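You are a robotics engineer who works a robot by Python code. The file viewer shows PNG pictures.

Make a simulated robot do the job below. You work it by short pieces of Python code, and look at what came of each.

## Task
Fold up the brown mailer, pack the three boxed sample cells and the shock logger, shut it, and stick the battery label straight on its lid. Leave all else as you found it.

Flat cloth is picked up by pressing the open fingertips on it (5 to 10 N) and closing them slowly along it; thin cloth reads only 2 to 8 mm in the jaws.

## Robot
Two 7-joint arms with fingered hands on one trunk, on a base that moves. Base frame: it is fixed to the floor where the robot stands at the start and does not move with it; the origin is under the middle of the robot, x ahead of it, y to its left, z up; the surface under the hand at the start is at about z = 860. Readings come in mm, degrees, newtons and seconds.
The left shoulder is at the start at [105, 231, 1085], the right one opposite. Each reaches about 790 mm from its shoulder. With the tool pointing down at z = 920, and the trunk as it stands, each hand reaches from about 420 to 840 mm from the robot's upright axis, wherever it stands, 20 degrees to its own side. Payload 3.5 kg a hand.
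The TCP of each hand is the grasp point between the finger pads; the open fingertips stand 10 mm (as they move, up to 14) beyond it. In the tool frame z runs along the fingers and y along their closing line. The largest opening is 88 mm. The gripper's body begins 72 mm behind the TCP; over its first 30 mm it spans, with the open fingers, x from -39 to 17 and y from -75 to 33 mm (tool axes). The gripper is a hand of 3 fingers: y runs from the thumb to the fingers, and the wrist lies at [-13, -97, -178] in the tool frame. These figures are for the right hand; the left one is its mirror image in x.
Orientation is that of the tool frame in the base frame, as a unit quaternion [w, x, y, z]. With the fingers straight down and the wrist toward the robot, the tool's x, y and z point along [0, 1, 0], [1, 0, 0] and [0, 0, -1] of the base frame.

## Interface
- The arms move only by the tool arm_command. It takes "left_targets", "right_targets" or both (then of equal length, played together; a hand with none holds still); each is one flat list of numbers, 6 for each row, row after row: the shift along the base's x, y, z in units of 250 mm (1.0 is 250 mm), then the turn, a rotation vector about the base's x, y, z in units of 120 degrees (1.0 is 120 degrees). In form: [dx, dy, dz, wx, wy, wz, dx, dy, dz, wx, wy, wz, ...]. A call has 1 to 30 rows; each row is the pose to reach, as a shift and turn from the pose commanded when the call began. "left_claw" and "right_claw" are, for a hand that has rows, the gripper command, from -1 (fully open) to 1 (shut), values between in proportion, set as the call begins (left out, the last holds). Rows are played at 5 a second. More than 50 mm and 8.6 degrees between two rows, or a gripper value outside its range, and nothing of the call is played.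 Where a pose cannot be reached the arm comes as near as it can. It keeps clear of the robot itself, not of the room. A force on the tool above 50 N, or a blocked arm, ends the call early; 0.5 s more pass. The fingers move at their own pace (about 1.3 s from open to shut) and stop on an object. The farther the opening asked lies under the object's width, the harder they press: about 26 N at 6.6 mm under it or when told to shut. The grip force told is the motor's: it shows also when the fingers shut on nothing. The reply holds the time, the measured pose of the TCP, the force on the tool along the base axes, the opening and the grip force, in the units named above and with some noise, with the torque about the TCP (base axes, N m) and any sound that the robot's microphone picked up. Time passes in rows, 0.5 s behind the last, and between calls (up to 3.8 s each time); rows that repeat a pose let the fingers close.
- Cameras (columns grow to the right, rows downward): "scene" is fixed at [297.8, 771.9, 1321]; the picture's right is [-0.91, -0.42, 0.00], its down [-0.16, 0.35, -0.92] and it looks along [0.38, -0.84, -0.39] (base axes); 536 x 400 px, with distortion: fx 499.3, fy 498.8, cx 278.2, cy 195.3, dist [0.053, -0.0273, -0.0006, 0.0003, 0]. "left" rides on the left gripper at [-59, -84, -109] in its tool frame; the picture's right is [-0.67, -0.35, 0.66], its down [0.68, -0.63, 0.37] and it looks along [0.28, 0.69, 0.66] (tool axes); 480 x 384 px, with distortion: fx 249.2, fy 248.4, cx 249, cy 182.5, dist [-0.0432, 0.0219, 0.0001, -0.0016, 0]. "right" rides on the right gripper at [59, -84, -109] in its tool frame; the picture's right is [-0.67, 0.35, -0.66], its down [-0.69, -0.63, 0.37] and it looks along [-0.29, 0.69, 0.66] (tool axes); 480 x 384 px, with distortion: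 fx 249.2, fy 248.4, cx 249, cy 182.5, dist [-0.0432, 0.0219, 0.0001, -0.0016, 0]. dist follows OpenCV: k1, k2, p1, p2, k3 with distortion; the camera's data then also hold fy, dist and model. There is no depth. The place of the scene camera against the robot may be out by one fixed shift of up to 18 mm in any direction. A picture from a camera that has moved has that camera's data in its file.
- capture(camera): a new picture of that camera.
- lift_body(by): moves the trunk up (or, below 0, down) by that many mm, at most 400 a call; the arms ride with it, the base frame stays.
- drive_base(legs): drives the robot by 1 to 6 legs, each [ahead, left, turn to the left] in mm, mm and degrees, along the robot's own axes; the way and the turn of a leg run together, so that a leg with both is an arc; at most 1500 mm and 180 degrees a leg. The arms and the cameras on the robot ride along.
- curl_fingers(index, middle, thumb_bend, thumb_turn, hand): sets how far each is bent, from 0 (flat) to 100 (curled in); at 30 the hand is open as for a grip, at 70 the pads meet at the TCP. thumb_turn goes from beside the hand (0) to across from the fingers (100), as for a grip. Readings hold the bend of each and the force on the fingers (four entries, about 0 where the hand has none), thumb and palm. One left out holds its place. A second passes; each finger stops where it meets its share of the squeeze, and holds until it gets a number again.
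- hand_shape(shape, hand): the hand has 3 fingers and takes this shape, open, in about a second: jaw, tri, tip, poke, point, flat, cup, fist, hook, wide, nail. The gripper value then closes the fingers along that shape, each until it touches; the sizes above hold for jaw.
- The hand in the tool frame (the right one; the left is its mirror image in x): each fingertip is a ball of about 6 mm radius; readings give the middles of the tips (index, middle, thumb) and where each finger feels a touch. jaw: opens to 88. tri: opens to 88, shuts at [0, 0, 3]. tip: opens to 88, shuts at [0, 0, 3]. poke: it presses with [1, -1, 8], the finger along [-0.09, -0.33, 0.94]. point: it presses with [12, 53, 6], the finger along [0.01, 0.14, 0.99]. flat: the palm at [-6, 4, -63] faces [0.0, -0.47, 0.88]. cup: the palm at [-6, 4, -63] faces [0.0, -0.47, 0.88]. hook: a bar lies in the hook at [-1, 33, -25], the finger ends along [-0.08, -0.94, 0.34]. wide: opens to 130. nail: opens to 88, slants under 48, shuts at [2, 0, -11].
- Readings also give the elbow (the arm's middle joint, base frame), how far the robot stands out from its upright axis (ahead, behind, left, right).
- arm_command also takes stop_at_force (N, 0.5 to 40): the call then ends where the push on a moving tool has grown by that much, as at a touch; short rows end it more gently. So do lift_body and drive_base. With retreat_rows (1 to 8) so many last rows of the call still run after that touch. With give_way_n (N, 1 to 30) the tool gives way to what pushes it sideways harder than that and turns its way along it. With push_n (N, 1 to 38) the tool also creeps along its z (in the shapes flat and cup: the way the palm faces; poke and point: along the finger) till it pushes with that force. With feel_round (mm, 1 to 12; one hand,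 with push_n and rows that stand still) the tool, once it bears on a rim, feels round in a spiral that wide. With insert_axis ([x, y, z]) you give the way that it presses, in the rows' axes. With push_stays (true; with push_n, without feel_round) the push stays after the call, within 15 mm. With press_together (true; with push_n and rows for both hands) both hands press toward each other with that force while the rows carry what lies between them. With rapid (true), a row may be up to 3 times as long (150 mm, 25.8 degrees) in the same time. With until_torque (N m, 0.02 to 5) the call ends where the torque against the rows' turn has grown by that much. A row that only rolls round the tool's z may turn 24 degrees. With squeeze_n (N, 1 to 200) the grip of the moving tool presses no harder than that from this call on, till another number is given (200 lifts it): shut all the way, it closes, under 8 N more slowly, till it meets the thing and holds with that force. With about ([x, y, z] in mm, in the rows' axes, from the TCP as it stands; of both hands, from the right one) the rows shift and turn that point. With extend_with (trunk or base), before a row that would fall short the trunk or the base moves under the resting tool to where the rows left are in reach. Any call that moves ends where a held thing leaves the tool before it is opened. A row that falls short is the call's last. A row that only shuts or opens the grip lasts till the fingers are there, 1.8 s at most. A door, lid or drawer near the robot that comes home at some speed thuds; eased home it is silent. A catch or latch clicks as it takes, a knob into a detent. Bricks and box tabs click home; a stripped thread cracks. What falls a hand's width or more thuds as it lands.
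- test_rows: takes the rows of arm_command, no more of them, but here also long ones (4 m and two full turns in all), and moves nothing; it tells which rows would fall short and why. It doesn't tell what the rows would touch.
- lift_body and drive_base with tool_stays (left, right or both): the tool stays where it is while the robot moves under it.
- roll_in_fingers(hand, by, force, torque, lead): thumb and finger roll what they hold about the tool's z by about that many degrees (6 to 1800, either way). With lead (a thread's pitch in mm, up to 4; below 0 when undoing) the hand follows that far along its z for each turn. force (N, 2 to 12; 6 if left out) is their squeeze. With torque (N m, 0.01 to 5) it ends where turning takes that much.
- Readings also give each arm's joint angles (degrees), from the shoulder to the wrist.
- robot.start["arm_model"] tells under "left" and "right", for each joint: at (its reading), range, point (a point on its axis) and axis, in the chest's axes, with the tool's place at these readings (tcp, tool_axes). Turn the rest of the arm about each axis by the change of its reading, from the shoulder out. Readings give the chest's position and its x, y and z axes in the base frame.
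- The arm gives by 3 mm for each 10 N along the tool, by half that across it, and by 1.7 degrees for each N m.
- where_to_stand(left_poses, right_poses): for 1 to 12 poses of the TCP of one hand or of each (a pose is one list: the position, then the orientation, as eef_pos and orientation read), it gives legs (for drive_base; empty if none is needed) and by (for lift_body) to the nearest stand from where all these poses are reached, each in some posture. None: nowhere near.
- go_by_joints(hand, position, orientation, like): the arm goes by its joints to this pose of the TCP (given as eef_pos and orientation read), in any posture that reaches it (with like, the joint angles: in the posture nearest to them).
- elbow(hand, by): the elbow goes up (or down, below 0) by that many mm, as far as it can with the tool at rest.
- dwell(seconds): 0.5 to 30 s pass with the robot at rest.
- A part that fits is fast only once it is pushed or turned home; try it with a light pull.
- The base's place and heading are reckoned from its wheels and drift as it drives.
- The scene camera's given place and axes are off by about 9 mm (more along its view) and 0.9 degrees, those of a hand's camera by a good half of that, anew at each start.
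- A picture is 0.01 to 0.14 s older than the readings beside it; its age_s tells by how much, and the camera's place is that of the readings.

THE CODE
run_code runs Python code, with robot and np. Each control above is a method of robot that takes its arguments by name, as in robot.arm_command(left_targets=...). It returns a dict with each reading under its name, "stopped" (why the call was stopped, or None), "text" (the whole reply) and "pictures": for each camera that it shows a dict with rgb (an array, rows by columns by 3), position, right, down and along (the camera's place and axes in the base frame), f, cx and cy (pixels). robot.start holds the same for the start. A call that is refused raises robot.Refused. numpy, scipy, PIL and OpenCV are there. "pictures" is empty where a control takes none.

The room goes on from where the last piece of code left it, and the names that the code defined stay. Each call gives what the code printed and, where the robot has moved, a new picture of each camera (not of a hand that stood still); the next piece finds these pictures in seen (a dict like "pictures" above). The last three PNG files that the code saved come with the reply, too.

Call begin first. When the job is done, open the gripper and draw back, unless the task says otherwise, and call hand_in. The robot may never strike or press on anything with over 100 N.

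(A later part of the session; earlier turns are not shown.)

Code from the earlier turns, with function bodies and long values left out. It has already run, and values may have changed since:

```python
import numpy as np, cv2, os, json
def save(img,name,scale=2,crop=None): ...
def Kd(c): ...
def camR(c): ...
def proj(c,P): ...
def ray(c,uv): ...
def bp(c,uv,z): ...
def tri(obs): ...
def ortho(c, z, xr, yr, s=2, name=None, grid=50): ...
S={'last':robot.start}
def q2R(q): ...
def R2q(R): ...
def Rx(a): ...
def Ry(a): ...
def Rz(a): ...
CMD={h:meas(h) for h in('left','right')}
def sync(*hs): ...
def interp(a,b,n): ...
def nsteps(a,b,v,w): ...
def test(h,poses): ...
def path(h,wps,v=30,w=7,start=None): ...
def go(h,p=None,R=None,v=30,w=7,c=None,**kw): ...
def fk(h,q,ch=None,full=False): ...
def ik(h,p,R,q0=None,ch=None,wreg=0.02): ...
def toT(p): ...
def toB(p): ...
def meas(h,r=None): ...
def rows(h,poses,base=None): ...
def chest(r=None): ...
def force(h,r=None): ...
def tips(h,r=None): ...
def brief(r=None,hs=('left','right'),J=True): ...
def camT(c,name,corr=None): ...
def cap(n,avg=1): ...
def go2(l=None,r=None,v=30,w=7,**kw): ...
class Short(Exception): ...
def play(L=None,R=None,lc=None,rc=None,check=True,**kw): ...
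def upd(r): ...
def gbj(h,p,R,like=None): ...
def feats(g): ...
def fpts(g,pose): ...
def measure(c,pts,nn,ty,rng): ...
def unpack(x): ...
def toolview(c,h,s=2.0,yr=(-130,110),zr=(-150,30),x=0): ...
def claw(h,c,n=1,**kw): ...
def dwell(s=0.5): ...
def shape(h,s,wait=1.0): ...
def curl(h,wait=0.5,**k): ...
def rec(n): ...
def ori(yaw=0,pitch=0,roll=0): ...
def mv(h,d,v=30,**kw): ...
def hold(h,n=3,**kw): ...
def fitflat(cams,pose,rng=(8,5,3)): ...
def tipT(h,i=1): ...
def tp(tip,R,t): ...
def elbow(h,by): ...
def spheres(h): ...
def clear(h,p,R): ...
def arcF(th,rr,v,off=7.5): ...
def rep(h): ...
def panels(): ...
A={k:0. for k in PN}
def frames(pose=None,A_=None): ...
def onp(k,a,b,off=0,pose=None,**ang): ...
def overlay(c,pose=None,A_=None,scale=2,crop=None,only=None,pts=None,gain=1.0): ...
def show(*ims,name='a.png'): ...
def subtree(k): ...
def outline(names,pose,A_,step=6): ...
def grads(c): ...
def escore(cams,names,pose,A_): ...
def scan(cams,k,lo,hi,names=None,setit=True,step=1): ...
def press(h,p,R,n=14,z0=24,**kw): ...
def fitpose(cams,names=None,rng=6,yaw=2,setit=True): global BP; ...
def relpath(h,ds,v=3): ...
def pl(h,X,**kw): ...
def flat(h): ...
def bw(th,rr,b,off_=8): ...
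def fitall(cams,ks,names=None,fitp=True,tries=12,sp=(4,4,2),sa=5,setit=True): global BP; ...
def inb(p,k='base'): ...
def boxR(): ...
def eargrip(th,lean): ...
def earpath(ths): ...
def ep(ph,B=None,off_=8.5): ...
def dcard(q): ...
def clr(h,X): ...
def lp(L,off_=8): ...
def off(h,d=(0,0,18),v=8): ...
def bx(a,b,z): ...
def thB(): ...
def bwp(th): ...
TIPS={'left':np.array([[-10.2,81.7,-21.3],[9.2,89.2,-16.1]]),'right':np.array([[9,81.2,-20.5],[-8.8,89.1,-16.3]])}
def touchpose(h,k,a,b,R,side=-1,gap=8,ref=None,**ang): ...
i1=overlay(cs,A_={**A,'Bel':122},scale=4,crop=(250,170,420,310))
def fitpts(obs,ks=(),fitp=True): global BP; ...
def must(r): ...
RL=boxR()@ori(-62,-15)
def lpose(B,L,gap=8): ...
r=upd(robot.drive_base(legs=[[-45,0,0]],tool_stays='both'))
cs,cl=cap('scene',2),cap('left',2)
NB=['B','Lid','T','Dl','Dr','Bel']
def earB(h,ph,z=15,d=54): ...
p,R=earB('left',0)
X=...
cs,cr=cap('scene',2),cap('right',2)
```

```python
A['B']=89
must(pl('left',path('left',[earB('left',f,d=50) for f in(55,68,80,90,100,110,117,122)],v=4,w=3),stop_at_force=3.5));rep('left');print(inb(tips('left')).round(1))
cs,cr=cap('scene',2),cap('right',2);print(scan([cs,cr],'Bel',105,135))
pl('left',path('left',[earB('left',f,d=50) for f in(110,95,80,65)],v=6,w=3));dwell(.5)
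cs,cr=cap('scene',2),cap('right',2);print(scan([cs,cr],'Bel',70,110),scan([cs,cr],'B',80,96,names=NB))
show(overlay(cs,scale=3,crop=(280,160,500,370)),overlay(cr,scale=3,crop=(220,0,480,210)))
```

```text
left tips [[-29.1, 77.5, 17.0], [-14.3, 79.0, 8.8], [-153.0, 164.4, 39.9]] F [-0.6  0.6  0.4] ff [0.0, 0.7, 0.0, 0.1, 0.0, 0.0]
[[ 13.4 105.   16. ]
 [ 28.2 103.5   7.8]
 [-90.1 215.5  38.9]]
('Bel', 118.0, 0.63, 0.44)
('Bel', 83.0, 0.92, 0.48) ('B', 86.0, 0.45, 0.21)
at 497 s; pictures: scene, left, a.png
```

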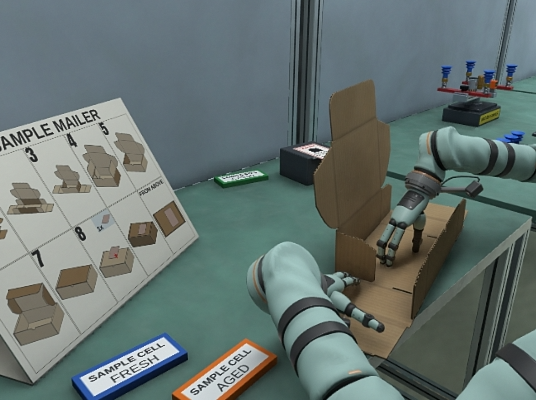

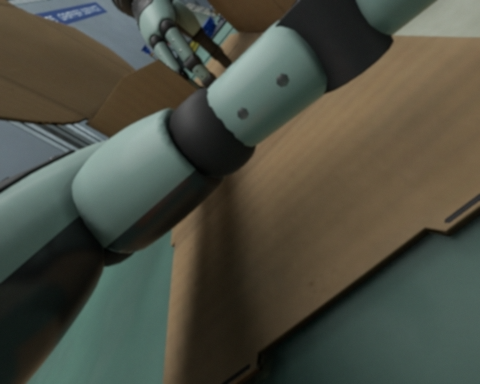

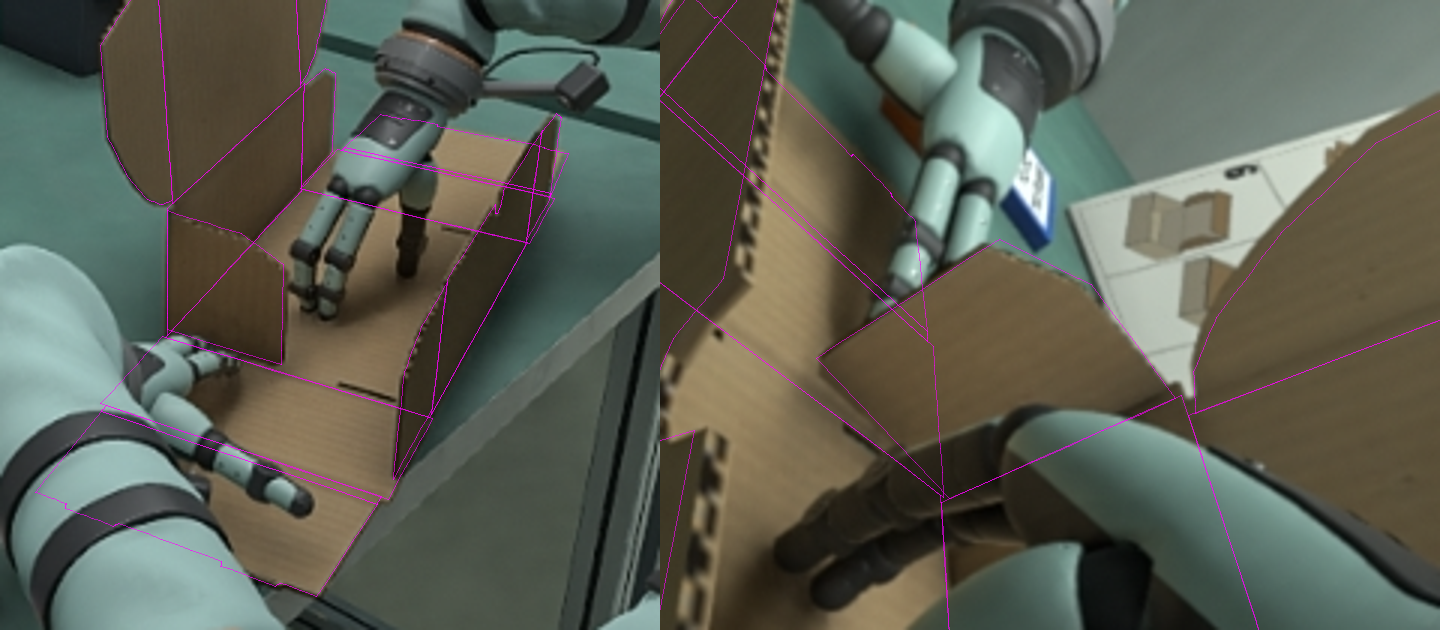

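```python
RL=boxR()@ori(-100,-18)
def fw(F,gap=8): return touchpose('left','F',-76.4-62,98,RL,side=1,gap=gap,F=F)
p,R=fw(A['F'],18)
X=path('left',[(CMD['left'][0]+boxR()@[0,50,25],None),(p+boxR()@[0,80,0],R),(p,R)],v=15);print(clr('left',X));pl('left',X)
must(pl('left',path('left',[fw(90),fw(83)],v=3),stop_at_force=3));rep('left');print(inb(tips('left')).round(1))
pl('left',path('left',[fw(91,14)],v=5));pl('left',relpath('left',[boxR()@[0,110,10]],20))
cs,cr,cl=cap('scene',2),cap('right',2),cap('left',2);print(scan([cs,cr,cl],'F',75,96))
show(overlay(cs,scale=3,crop=(280,160,500,370)),overlay(cr,scale=1.6))
```

```text
('table', [49, 66, 44, 65, 78, 43, 40, 44, 44], 'card', 243)
left tips [[-118.2, 54.9, 68.9], [-99.2, 48.7, 62.1], [-201.7, 186.7, 78.7]] F [ 0.2  0.2 -0.2] ff [0.1, 0.0, 0.0, 0.0, 0.0, 0.1]
[[ -78.5  101.2   67.9]
 [ -61.2   91.2   61.1]
 [-133.3  247.3   77.7]]
('F', 83.0, 1.07, 0.87)
at 506 s; pictures: scene, left, a.png
```

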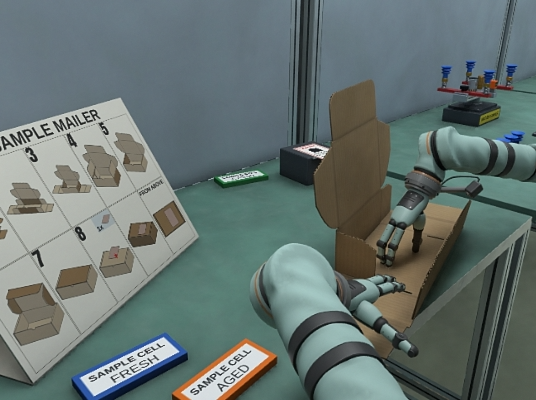

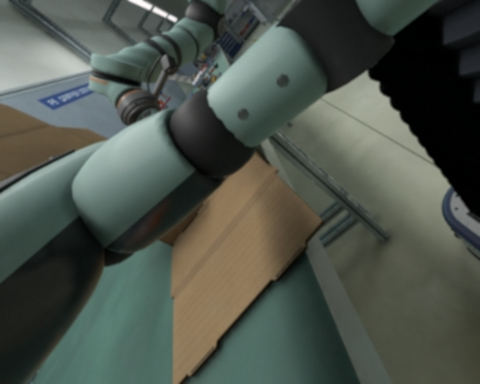

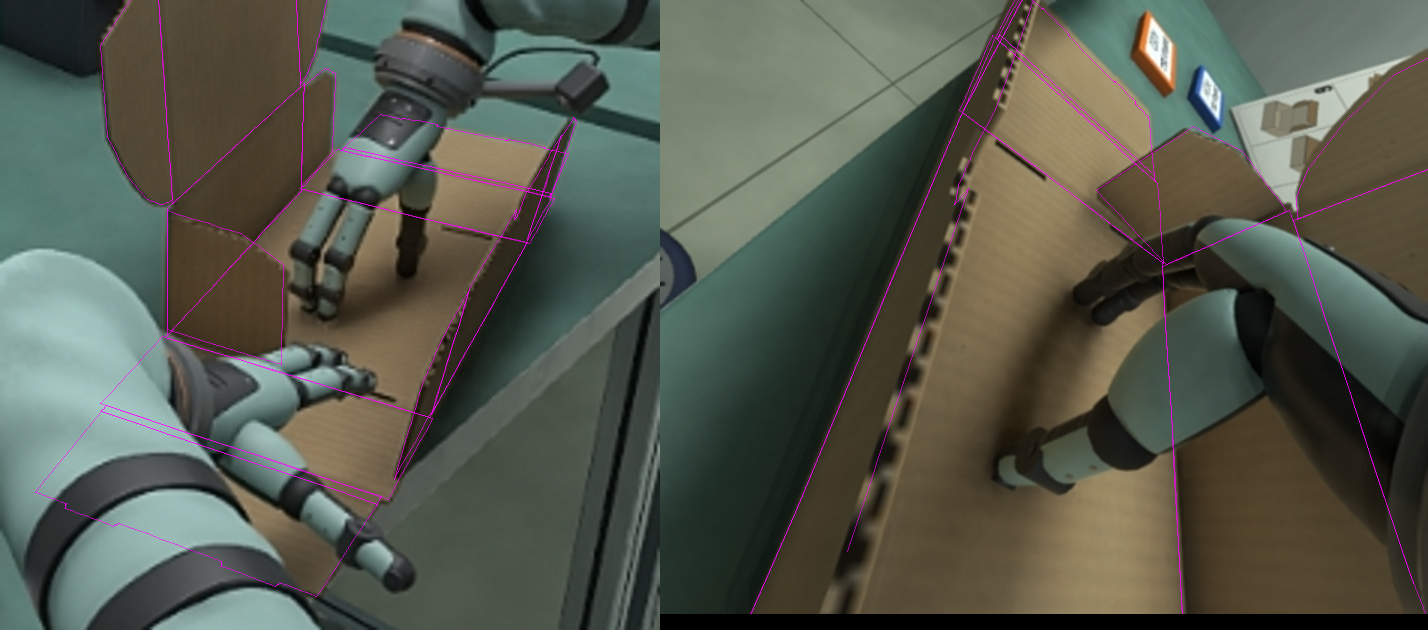

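```python
def earF(h,ph,z=15,d=54):
    s=1 if h=='left' else -1;k='Fe'+h[0]
    yw=np.interp(ph,[0,60,125],[-72,-80,-95])*s
    p,R=touchpose(h,k,-76.4-z,s*(114.9+d),boxR()@ori(yw,-14),ref=1,**{k:ph})
    zt=min((p+R@t)[2] for t in TIPS[h]);p[2]+=z-zt
    return p,R
p,R=earF('left',0)
X=path('left',[(p+boxR()@[-16,50,40],R),(p+boxR()@[-16,30,2],R),(p+boxR()@[-12,0,0],R)],v=20);print(clr('left',X));pl('left',X)
must(pl('left',path('left',[earF('left',f) for f in(0,10,20,30,42)],v=4,w=3),stop_at_force=3));rep('left');print(inb(tips('left')).round(1))
cs,cr=cap('scene',2),cap('right',2);A['Fel']=38
print(scan([cs,cr],'F',78,100,names=['F','Fer']),scan([cs,cr],'Fel',10,60))
show(overlay(cs,scale=3,crop=(280,160,500,370)),overlay(cr,scale=1.6))
```

```text
('table', [108, 111, 79, 100, 113, 78, 66, 69, 57], 'card', 319)
left tips [[-124.4, 119.0, 17.8], [-105.8, 118.6, 14.5], [-250.9, 205.1, 40.6]] F [-1.   0.7  0.2] ff [0.1, 1.1, 0.0, 0.1, 0.0, 0.1]
[[ -71.5  165.2   16.8]
 [ -53.3  161.    13.5]
 [-177.6  275.3   39.6]]
('F', 90.0, 0.67, 0.49) ('Fel', 39.0, 0.54, 0.28)
at 513 s; pictures: scene, left, a.png
```

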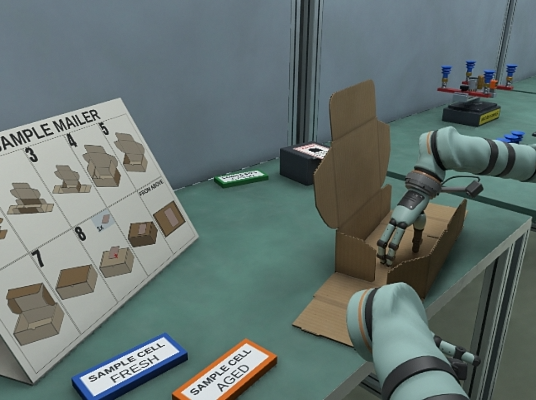

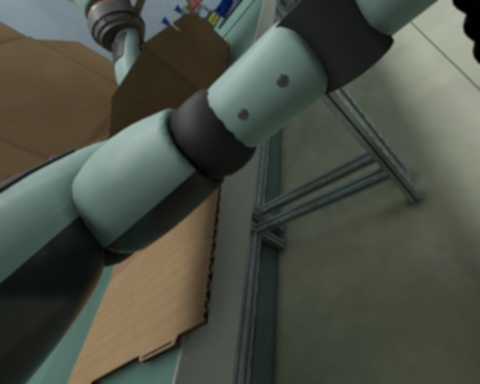

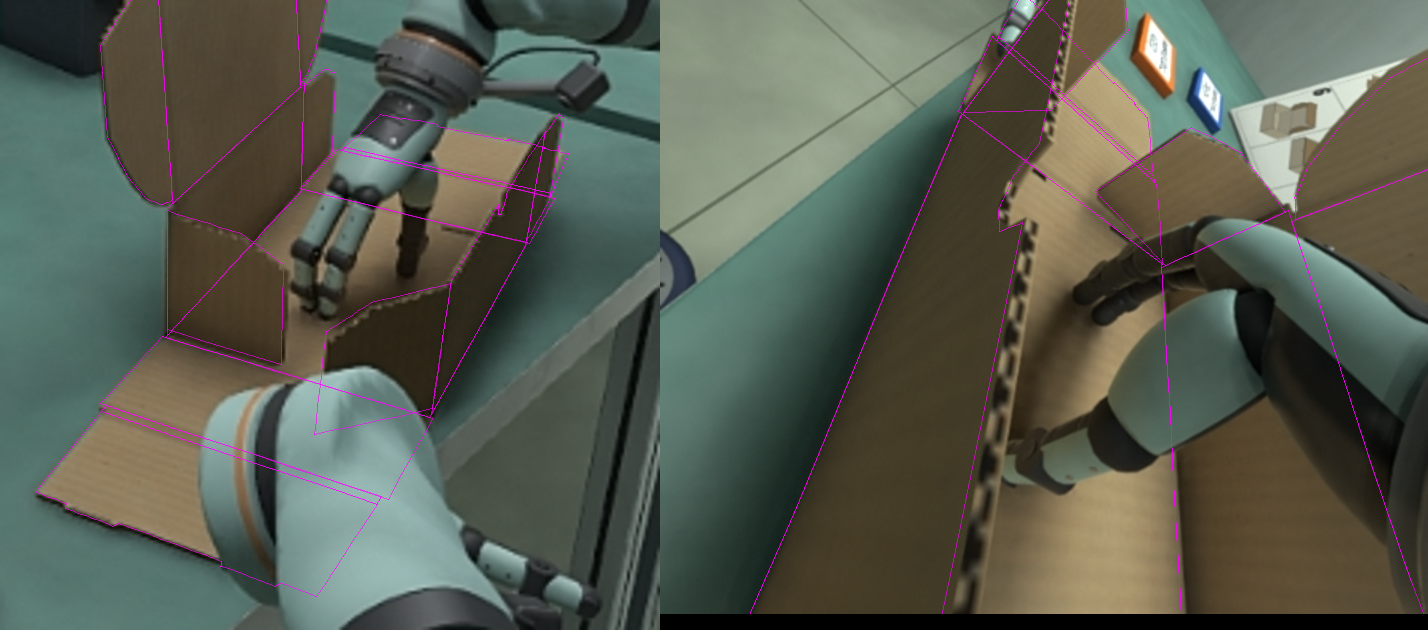

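```python
must(pl('left',path('left',[earF('left',f,d=52) for f in(55,68,80,90,100,110,117,124)],v=4,w=3),stop_at_force=3.5));rep('left');print(inb(tips('left')).round(1))
cs,cr=cap('scene',2),cap('right',2);print(scan([cs,cr],'Fel',105,135))
pl('left',path('left',[earF('left',f,d=52) for f in(110,95,80,65)],v=6,w=3))
pl('left',relpath('left',[boxR()@[20,40,30],boxR()@[50,130,80]],20));shape('left','jaw',1)
cs,cr,cl=cap('scene',2),cap('right',2),cap('left',2);A['Fel']=85
print(fitall([cs,cr,cl],['F','B','Fel','Bel','Lid'],sp=(1,1,.5),sa=2))
show(overlay(cl,scale=1.6),overlay(cr,scale=1.6))
```

```text
left tips [[-86.4, 65.0, 18.1], [-66.1, 60.0, 14.8], [-182.8, 185.1, 43.3]] F [-0.1  1.4  0. ] ff [1.2, 0.0, 0.0, 0.0, 0.0, 0.0]
[[ -45.3  104.5   17.1]
 [ -26.4   95.5   13.8]
 [-115.1  241.9   42.3]]
('Fel', 114.0, 0.5, 0.41)
(array([-21.1, -26.5,   2.5,  12. ]), {'F': 84.2, 'B': 86.8, 'Fel': 86.8, 'Bel': 84.8, 'Lid': -5.1}, np.float64(0.8))
at 528 s; pictures: scene, left, a.png
```

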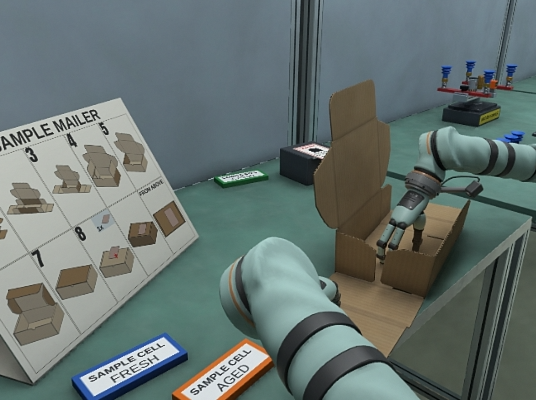

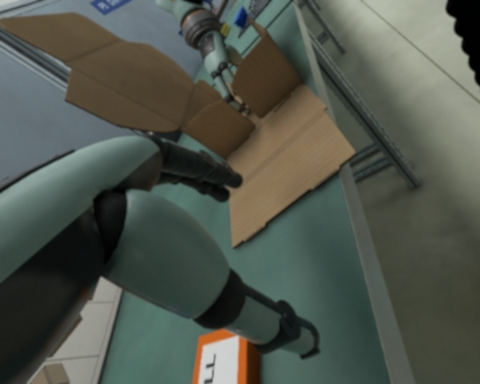

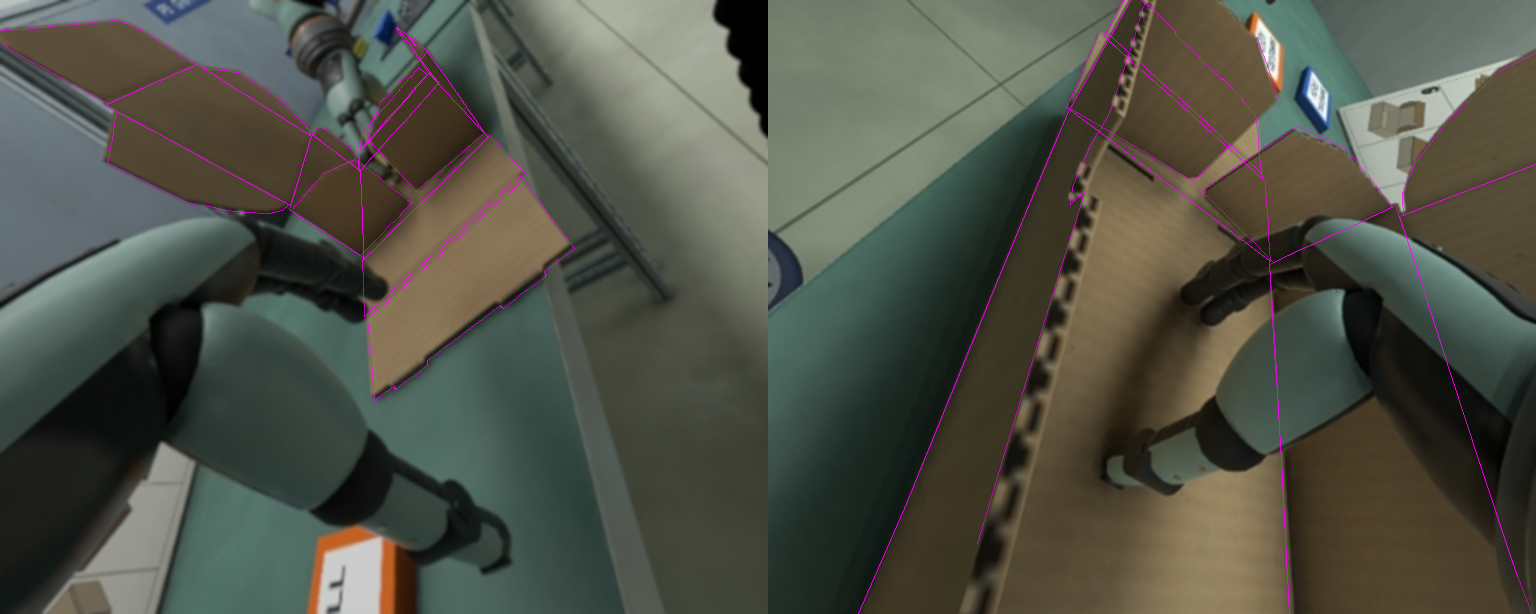

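```python
off('right',(0,0,18));press('right',bx(-2,-42,0),boxR()@ori(72,-1),n=16);print(inb(tips('right')).round(1))
flat('left')
RL=boxR()@ori(-88,-16);tm=TIPS['left'][1]
X=path('left',[tp(bx(-95,285,40),RL,tm),tp(bx(-88,281,-15),RL,tm)],v=20);print(clr('left',X));pl('left',X)
must(pl('left',path('left',[tp(bx(-66,279,-15),RL,tm)],v=4),stop_at_force=3));print(tips('left').round(1))
must(pl('left',path('left',[tp(bx(-66,279,8),RL,tm),tp(bx(-62,272,22),RL,tm)],v=4),stop_at_force=3));rep('left')
cs=cap('scene');
```

```text
STOPPED stopped in row 5 (right hand): the force on the tool changed by as much as was asked; the commanded pose now lies on the row's line, as far along as the tool got
t 535.2 stopped: None
  right [-15.6 -67.8  13.4] F [ 1.3 -2.4 17.1] open 71.4 ff [0.1, 10.4, 0.1, 0.0, 6.5, 0.0] J [51, 40, -43, 96, 103, -80, -13]
[[-15.8, -26.3, 11.4], [-2.9, -27.1, 9.9], [-20.4, -110.8, 9.9]]
[[  5.3  -0.9  10.4]
 [ 17.7  -4.3   8.9]
 [-16.8 -82.5   8.9]]
[[-10.3, 81.3, -22.6], [8.6, 88.9, -16.7], [-90.6, -37.4, -76.1]] [0.0, 1.0, 0.0, 6.0]
('table', [124, 108, 36, 53, 64, 47, 43, 54, 37], 'card', 312)
!! left off by [-3.1 -2.5 -1. ] 0.4
[[-166.6  234.   -11.7]
 [-147.1  230.8  -15.2]
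 [-277.1  340.     6.7]]
left tips [[-159.6, 229.9, 25.8], [-136.4, 227.2, 22.2], [-270.1, 335.9, 44.1]] F [-0.1  0.1 -0.3] ff [0.1, 0.6, 0.1, 0.0, 0.0, 0.0]
at 547 s; pictures: scene, right, left
```

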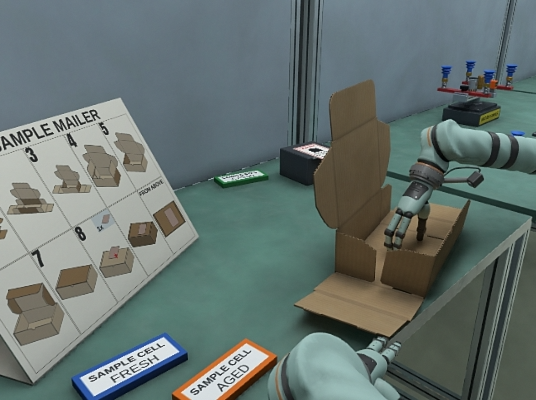

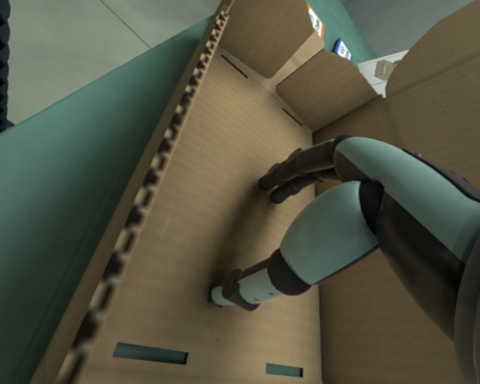

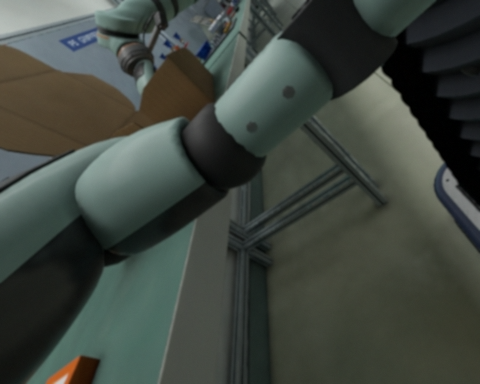

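```python
def sideA(h,S_,psi): n=h[0];return {'S'+n:S_,'P'+n:psi/2,'I'+n:psi/2}
def sidep(h,S_,psi,a=-8,d=50,gap=8):
    s=1 if h=='left' else -1
    pt=np.interp(S_+psi,[0,100,150,180,230],[-18,-18,-10,0,25])
    return touchpose(h,'I'+h[0],a,s*(206+d),boxR()@ori(-88*s,pt),gap=gap,**sideA(h,S_,psi))
X=path('left',[sidep('left',14,8,a=-50,d=62),sidep('left',20,14,a=-30,d=55)]+[sidep('left',*x) for x in[(30,22),(40,28),(50,30),(60,30)]],v=7,w=3);print(clr('left',X))
must(pl('left',X,stop_at_force=3.5));rep('left')
cs,cr=cap('scene',2),cap('right',2);A.update(sideA('left',60,30));i1=overlay(cs,scale=2.5,crop=(250,130,500,370))
must(pl('left',path('left',[sidep('left',*x) for x in[(70,30),(80,30),(90,30)]],v=6,w=3),stop_at_force=3.5));rep('left')
cs,cr=cap('scene',2),cap('right',2);A.update(sideA('left',90,30))
show(i1,overlay(cs,scale=2.5,crop=(250,130,500,370)))
```

```text
('table', [92, 91, 47, 67, 81, 49, 46, 52, 47], 'card', 292)
STOPPED stopped in row 6 (left hand): the force on the tool changed by as much as was asked; the commanded pose now lies on the row's line, as far along as the tool got
t 549.4 stopped: stopped in row 6 (left hand): the force on the tool changed by as much as was asked; the commanded pose now lies on the row's line, as far along as the tool got
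  left [-147.   294.    -7.9] F [-1.  -0.5 -1.2] open 139.6 ff [0.0, 0.7, 0.1, 0.0, 0.0, 0.0] J [-4, 60, -1, 112, 129, -75, -49]
  right [-14.9 -68.   12.4] F [ 2.1 -0.9 15.2] open 70.3 ff [0.0, 5.7, 0.1, 0.1, 10.0, 0.1] J [52, 40, -43, 96, 103, -80, -12]
  >> stopped in row 6 (left hand): the force on the tool changed by as much as was asked; the commanded pose now lies on the row's line, as far along as the tool got
Traceback (most recent call last):
  File "code71", line 8, in <module>
    must(pl('left',X,stop_at_force=3.5));rep('left')
    ~~~~^^^^^^^^^^^^^^^^^^^^^^^^^^^^^^^^
  File "code63", line 3, in must
    if r['stopped']: brief(r);raise Short('force stop')
                              ^^^^^^^^^^^^^^^^^^^^^^^^^
Short: force stop
at 549 s; pictures: scene, left
```

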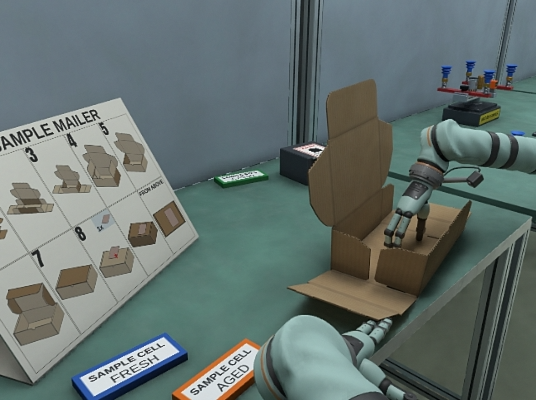

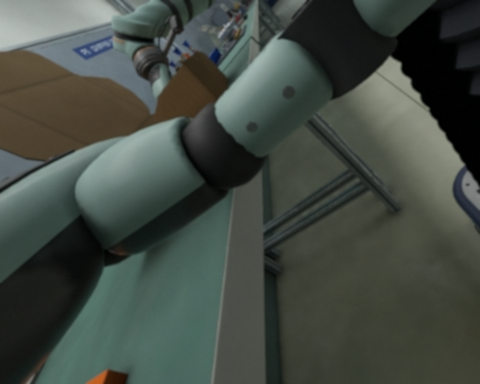

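```python
rep('left');print(inb(tips('left')).round(1))
cs,cr=cap('scene',3),cap('right',3);A.update(sideA('left',18,10))
print(fitall([cs,cr],['F','B','Fel','Bel','Lid','Sl','Pl'],sp=(1,1,.5),sa=3,tries=18))
show(overlay(cs,scale=3.3,crop=(270,150,500,370)),overlay(cr,scale=3.5,crop=(170,0,400,200)))
```

```text
left tips [[-141.0, 225.0, 37.1], [-118.5, 218.2, 36.9], [-249.7, 329.9, 52.4]] F [ 0.   0.4 -0.4] ff [0.1, 0.7, 0.0, 0.1, 0.1, 0.0]
[[ -65.   270.9   36.1]
 [ -44.4  259.6   35.9]
 [-149.4  396.2   51.4]]
(array([-15.5, -28.2,   2.5,   9.9]), {'F': 83.1, 'B': 85.3, 'Fel': 87.0, 'Bel': 87.0, 'Lid': -1.7, 'Sl': 13.1, 'Pl': 5.3}, np.float64(0.6))
at 550 s; pictures: scene, a.png
```

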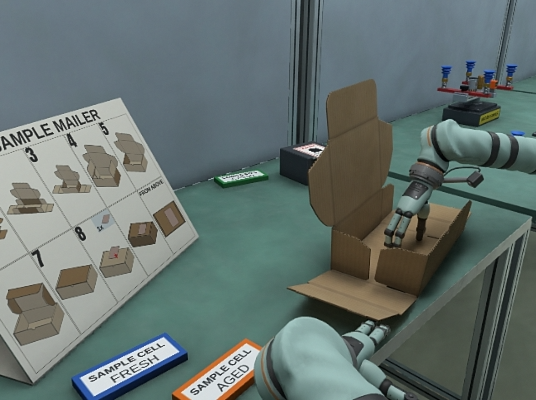

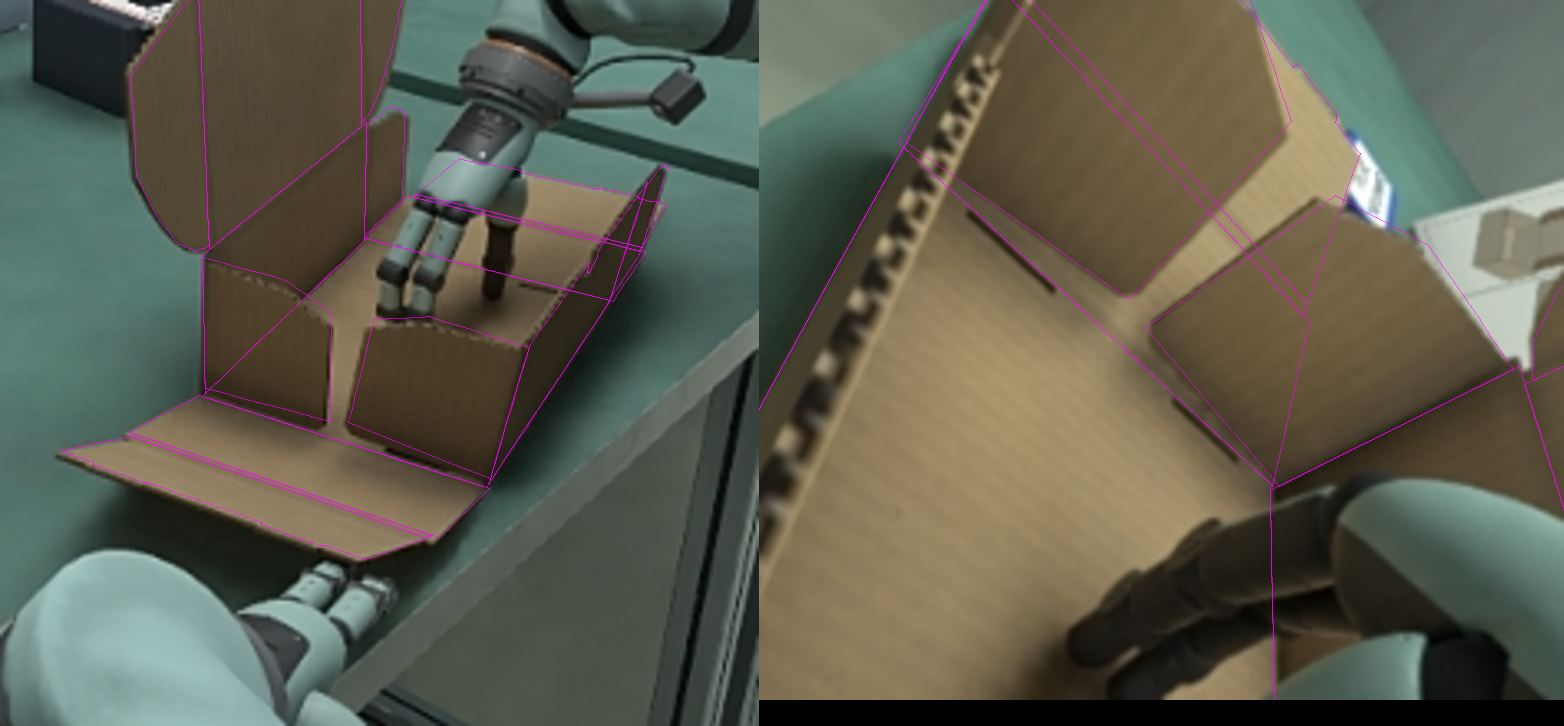

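```python
sync('left');mv('left',boxR()@[-3,0,0],v=2)
r=curl('left',index=12,wait=0.7);print(r['left_fingertips'])
X=path('left',[sidep('left',15,10,a=-40,d=58),sidep('left',20,14,a=-20,d=55)]+[sidep('left',*x) for x in[(30,22),(40,28),(50,30),(60,30)]],v=6,w=3)
must(pl('left',X,stop_at_force=3.5));rep('left')
r=curl('left',index=0,wait=0.5)
cs,cr=cap('scene',2),cap('right',2);A.update(sideA('left',60,30));i1=overlay(cs,scale=2.5,crop=(250,130,500,370))
must(pl('left',path('left',[sidep('left',*x) for x in[(70,30),(80,30),(90,30)]],v=6,w=3),stop_at_force=3.5));rep('left')
cs,cr=cap('scene',2),cap('right',2);A.update(sideA('left',90,30))
show(i1,overlay(cs,scale=2.5,crop=(250,130,500,370)))
```

```text
[[-8.0, 69.4, -10.2], [2.8, 95.1, -24.3], [-90.6, -37.4, -76.1]]
left tips [[-62.6, 152.3, 114.3], [-49.0, 140.7, 121.7], [-168.4, 254.8, 143.5]] F [ 0.1  0.9 -0.3] ff [0.0, 0.7, 0.1, 0.0, 0.0, 0.0]
left tips [[-50.2, 73.3, 140.3], [-25.7, 71.6, 134.1], [-156.3, 183.7, 160.6]] F [-0.5  1.4  1.5] ff [0.0, 1.9, 0.0, 0.0, 0.0, 0.1]
at 567 s; pictures: scene, right, left, a.png
```

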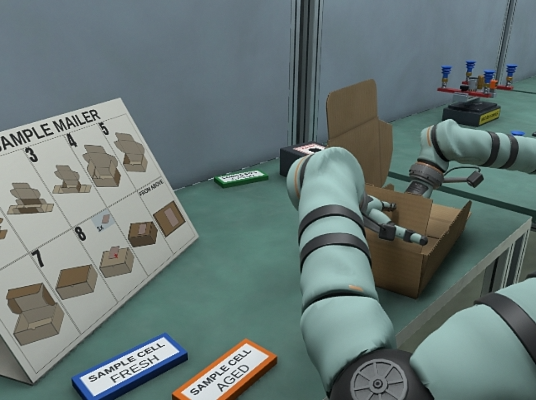

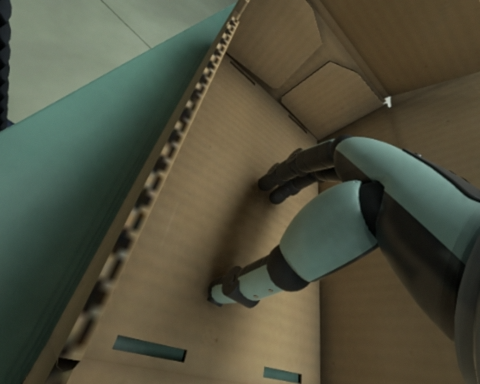

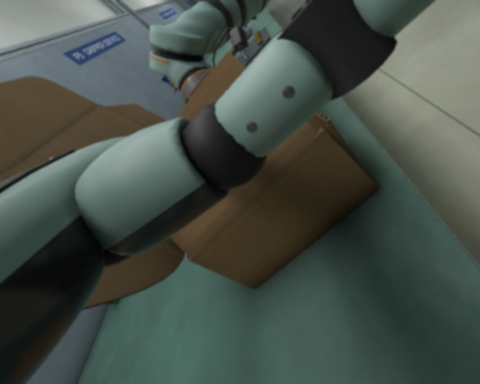

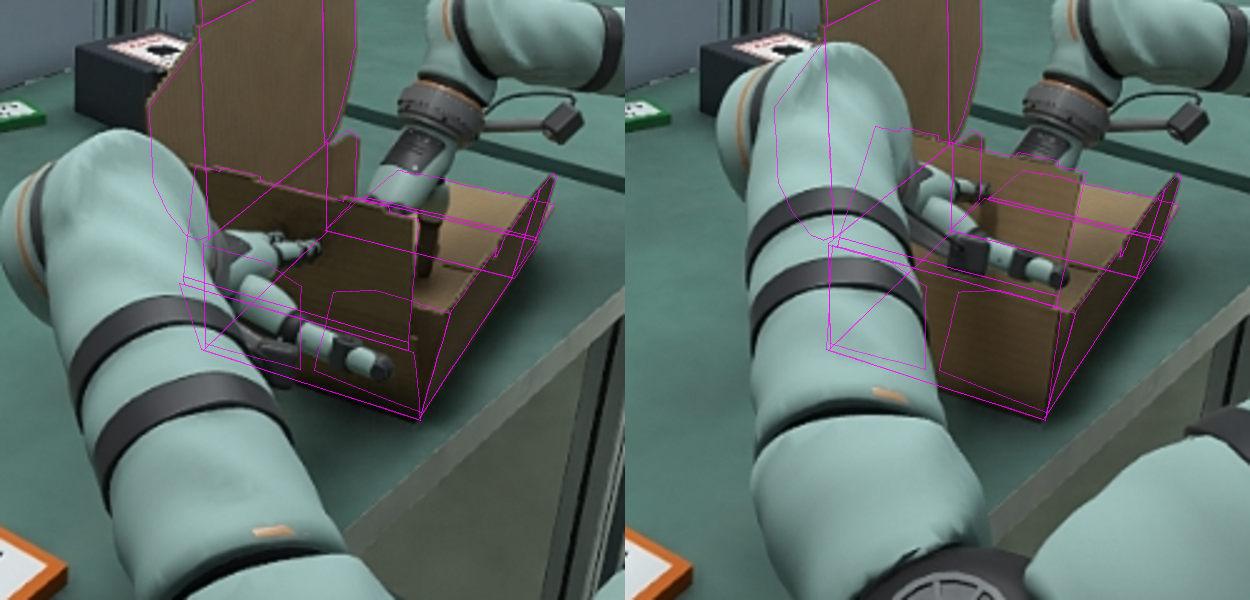

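```python
must(pl('left',path('left',[sidep('left',91,p_,d=55) for p_ in(40,52,64,76,90)],v=6,w=3),stop_at_force=4));rep('left');print(inb(tips('left')).round(1))
cr=cap('right',2);A.update(sideA('left',91,90));i1=overlay(cr,scale=2.6,crop=(160,0,440,220))
must(pl('left',path('left',[sidep('left',91,p_,d=55) for p_ in(100,110,120,130)],v=6,w=3),stop_at_force=4));rep('left');print(inb(tips('left')).round(1))
cr=cap('right',2);A.update(sideA('left',91,130));show(i1,overlay(cr,scale=2.6,crop=(160,0,440,220)))
```

```text
left tips [[-40.8, 25.2, 103.6], [-23.7, 24.9, 94.1], [-145.4, 126.2, 155.9]] F [ 0.2 -0.3  2. ] ff [0.0, 1.8, 0.1, 0.0, 0.0, 0.0]
[[ -15.8   57.   102.6]
 [   1.    53.8   93.1]
 [-101.5  174.5  154.9]]
left tips [[-43.0, 32.0, 62.2], [-18.9, 34.4, 53.8], [-141.2, 107.6, 153.7]] F [-0.2 -1.7  1.7] ff [0.0, 1.7, 0.0, 0.0, 0.0, 0.1]
[[ -16.7   64.1   61.2]
 [   7.5   62.3   52.8]
 [-100.6  155.3  152.7]]
at 573 s; pictures: scene, left, a.png
```

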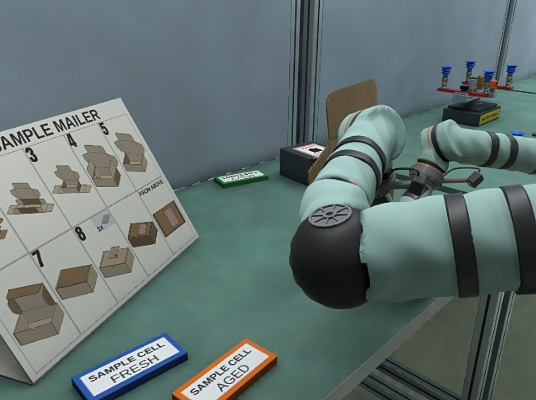

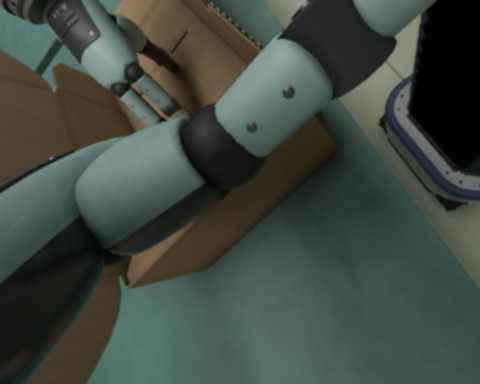

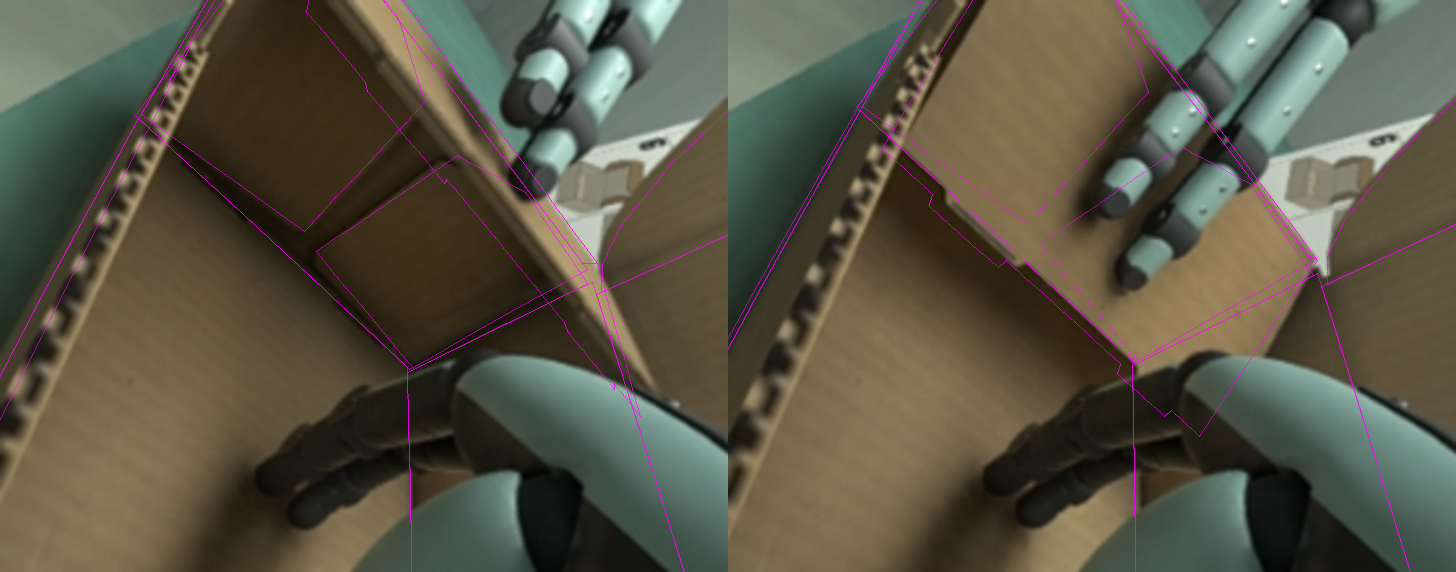

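```python
def st(h): r=S['last'];print(h,inb(tips(h)).round(1).tolist(),'F',(force(h)@boxR()).round(1),r[h+'_finger forces'],r[h+'_bend'],[l for l in r['text'].split('\n') if 'sound' in l or 'click' in l or 'hear' in l])
curl('left',thumb_bend=25,thumb_turn=100,wait=0);curl('left',thumb_bend=25,thumb_turn=100,wait=0.5);st('left')
for bend,t,pt,tgt in[(15,(9,70.6,-1.3),10,(8,64,53)),(30,(9,49.4,3.3),0,(8,67,50))]:
    must(go('left',*tp(bx(*tgt),boxR()@ori(-90,pt),np.array(t)),v=5,w=3,stop_at_force=4));st('left')
    curl('left',index=bend,middle=bend,wait=0.5);st('left')
cr=cap('right',2);show(overlay(cr,scale=2.6,crop=(160,0,440,220)))
```

```text
left [[-17.0, 62.9, 61.6], [-1.9, 53.9, 56.8], [-24.1, 200.7, 87.6]] F [-0.1 -0.3  0.3] [0.7, 0.3, 0.0, 0.1, 0.1, 0.1] [0.0, 0.0, 29.0, 87.0] []
left [[-9.7, 52.0, 69.3], [8.7, 41.3, 65.7], [0.4, 188.3, 72.4]] F [0.6 0.2 0.8] [0.4, 0.3, 0.0, 0.0, 0.1, 0.1] [1.0, 0.0, 27.0, 100.0] []
left [[-6.4, 66.2, 58.6], [9.6, 63.5, 54.0], [1.0, 184.5, 73.2]] F [-0.2 -1.4  1.4] [0.0, 1.8, 0.0, 0.1, 0.0, 0.1] [15.0, 16.0, 15.0, 100.0] []
left [[-6.7, 51.0, 59.6], [10.0, 44.4, 55.8], [0.1, 170.9, 53.1]] F [-0.6  0.8  2. ] [0.2, 0.7, 0.0, 0.1, 0.0, 0.1] [16.0, 14.0, 16.0, 100.0] []
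left [[-3.3, 63.4, 52.8], [9.6, 57.4, 49.2], [0.3, 171.1, 52.9]] F [ 1.  -1.5  0.8] [2.0, 0.0, 0.0, 0.1, 0.0, 0.1] [26.0, 23.0, 28.0, 97.0] []
at 583 s; pictures: scene, left, a.png
```

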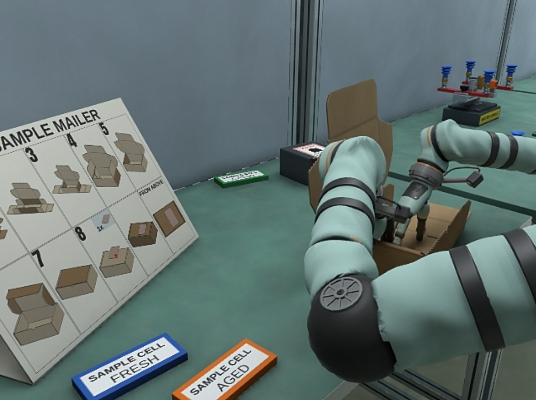

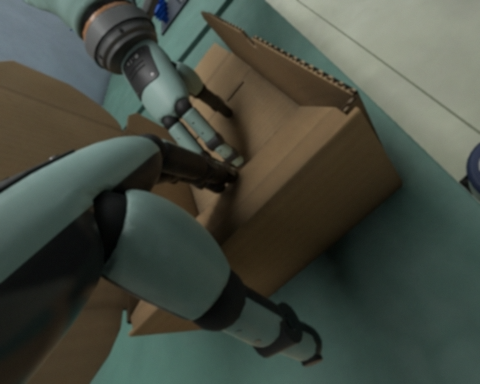

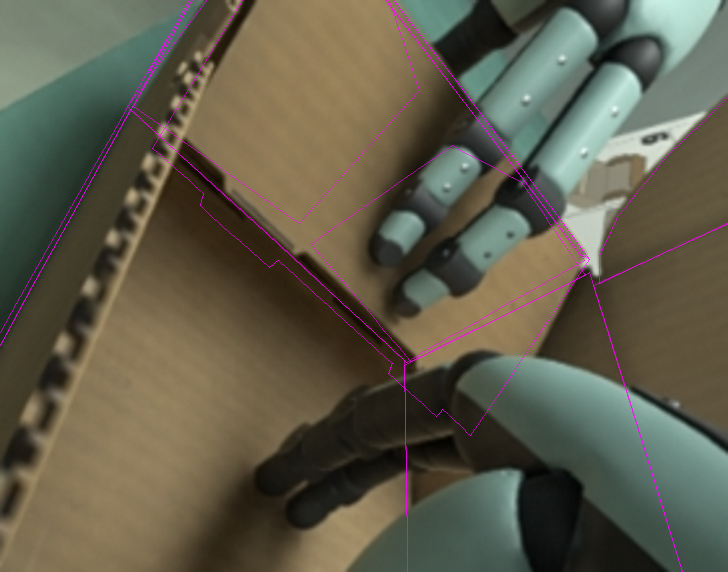

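```python
for tb in(50,64):
    curl('left',thumb_bend=tb,wait=0.5);st('left')
for b in(38,48,56):
    r=curl('left',index=b,middle=b,wait=0);brief(r,(),);dwell(.5);st('left')
cr=cap('right',2);A.update(sideA('left',90,165));show(overlay(cr,scale=2.6,crop=(160,0,440,220)))
```

```text
left [[-4.8, 62.2, 51.6], [9.6, 57.4, 49.2], [-0.1, 146.2, 51.9]] F [-0.2 -0.9  1.5] [1.9, 0.0, 0.1, 0.0, 0.1, 0.0] [26.0, 23.0, 60.0, 99.0] []
left [[-5.3, 63.0, 52.4], [8.4, 57.3, 49.6], [-0.2, 129.8, 51.6]] F [-1.   0.4 -0.2] [0.9, 0.0, 0.1, 0.0, 1.6, 0.1] [26.0, 23.0, 64.0, 100.0] []
t 587.6 stopped: None
left [[-5.8, 65.7, 51.4], [8.9, 77.1, 47.4], [-1.9, 127.9, 52.2]] F [-0.1  1.1  0. ] [0.0, 1.3, 0.0, 0.0, 2.6, 0.0] [28.0, 38.0, 63.0, 100.0] []
t 589.4 stopped: None
left [[-4.4, 83.2, 49.5], [9.6, 83.4, 48.6], [0.3, 129.1, 52.1]] F [-0.3 -0.8 -0.2] [0.8, 1.6, 0.0, 0.1, 1.6, 0.0] [45.0, 45.0, 64.0, 100.0] []
t 591.3 stopped: None
left [[-4.5, 90.1, 50.3], [9.3, 90.9, 49.4], [-0.1, 130.6, 51.5]] F [-0.2 -1.5  0.6] [1.0, 1.4, 0.0, 0.0, 0.2, 0.1] [52.0, 52.0, 65.0, 100.0] []
at 592 s; pictures: scene, left, a.png
```

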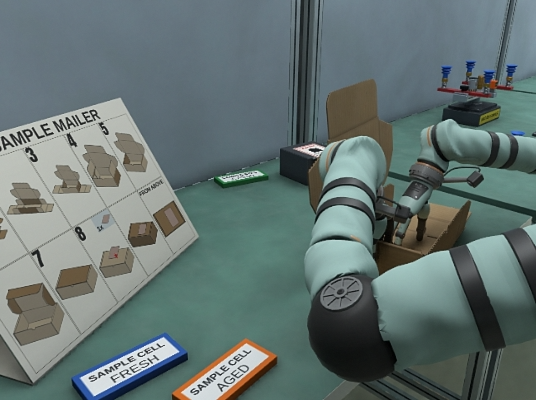

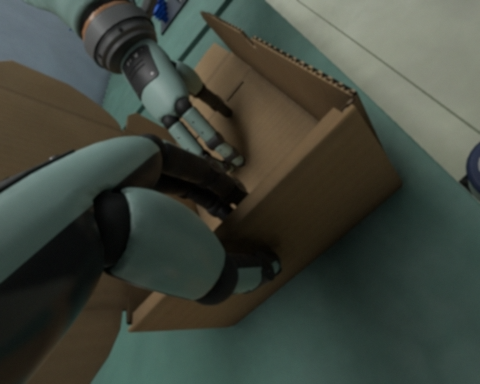

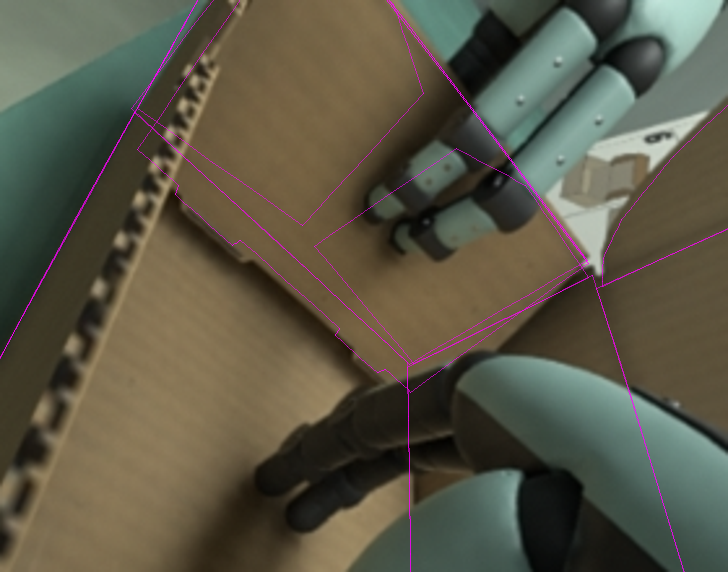

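```python
must(mv('left',[0,0,-8],v=2,stop_at_force=5));st('left')
for b in(63,70,78):
    r=curl('left',index=b,middle=b,wait=0);brief(r,());r=dwell(.5);brief(r,());st('left')
cr=cap('right',2);A.update(sideA('left',90,180));show(overlay(cr,scale=2.6,crop=(160,0,440,220)))
```

```text
left [[-4.7, 94.9, 41.2], [10.9, 95.4, 41.2], [-0.4, 129.8, 42.3]] F [-0.4 -2.2  2.3] [0.9, 2.0, 0.0, 0.1, 0.3, 0.0] [58.0, 58.0, 64.0, 100.0] []
t 594.1 stopped: None
t 594.6 stopped: None
left [[-6.3, 98.0, 42.9], [9.5, 96.8, 42.6], [-1.0, 130.1, 43.3]] F [ 0.2 -3.7  2.7] [2.0, 3.5, 0.0, 0.0, 0.5, 0.1] [59.0, 59.0, 65.0, 100.0] []
t 595.9 stopped: None
t 596.4 stopped: None
left [[-5.5, 96.9, 42.0], [9.3, 97.0, 42.3], [0.1, 128.3, 44.8]] F [ 0.4 -5.3  4.7] [3.2, 6.3, 0.1, 0.1, 2.7, 0.0] [59.0, 58.0, 64.0, 100.0] []
t 597.4 stopped: None
t 597.9 stopped: None
left [[-6.2, 98.3, 43.2], [8.5, 98.3, 41.3], [0.1, 127.4, 44.7]] F [ 0.  -9.1  4.5] [6.1, 7.9, 0.1, 0.0, 5.2, 0.0] [60.0, 59.0, 64.0, 100.0] []
at 598 s; pictures: scene, left, a.png
```

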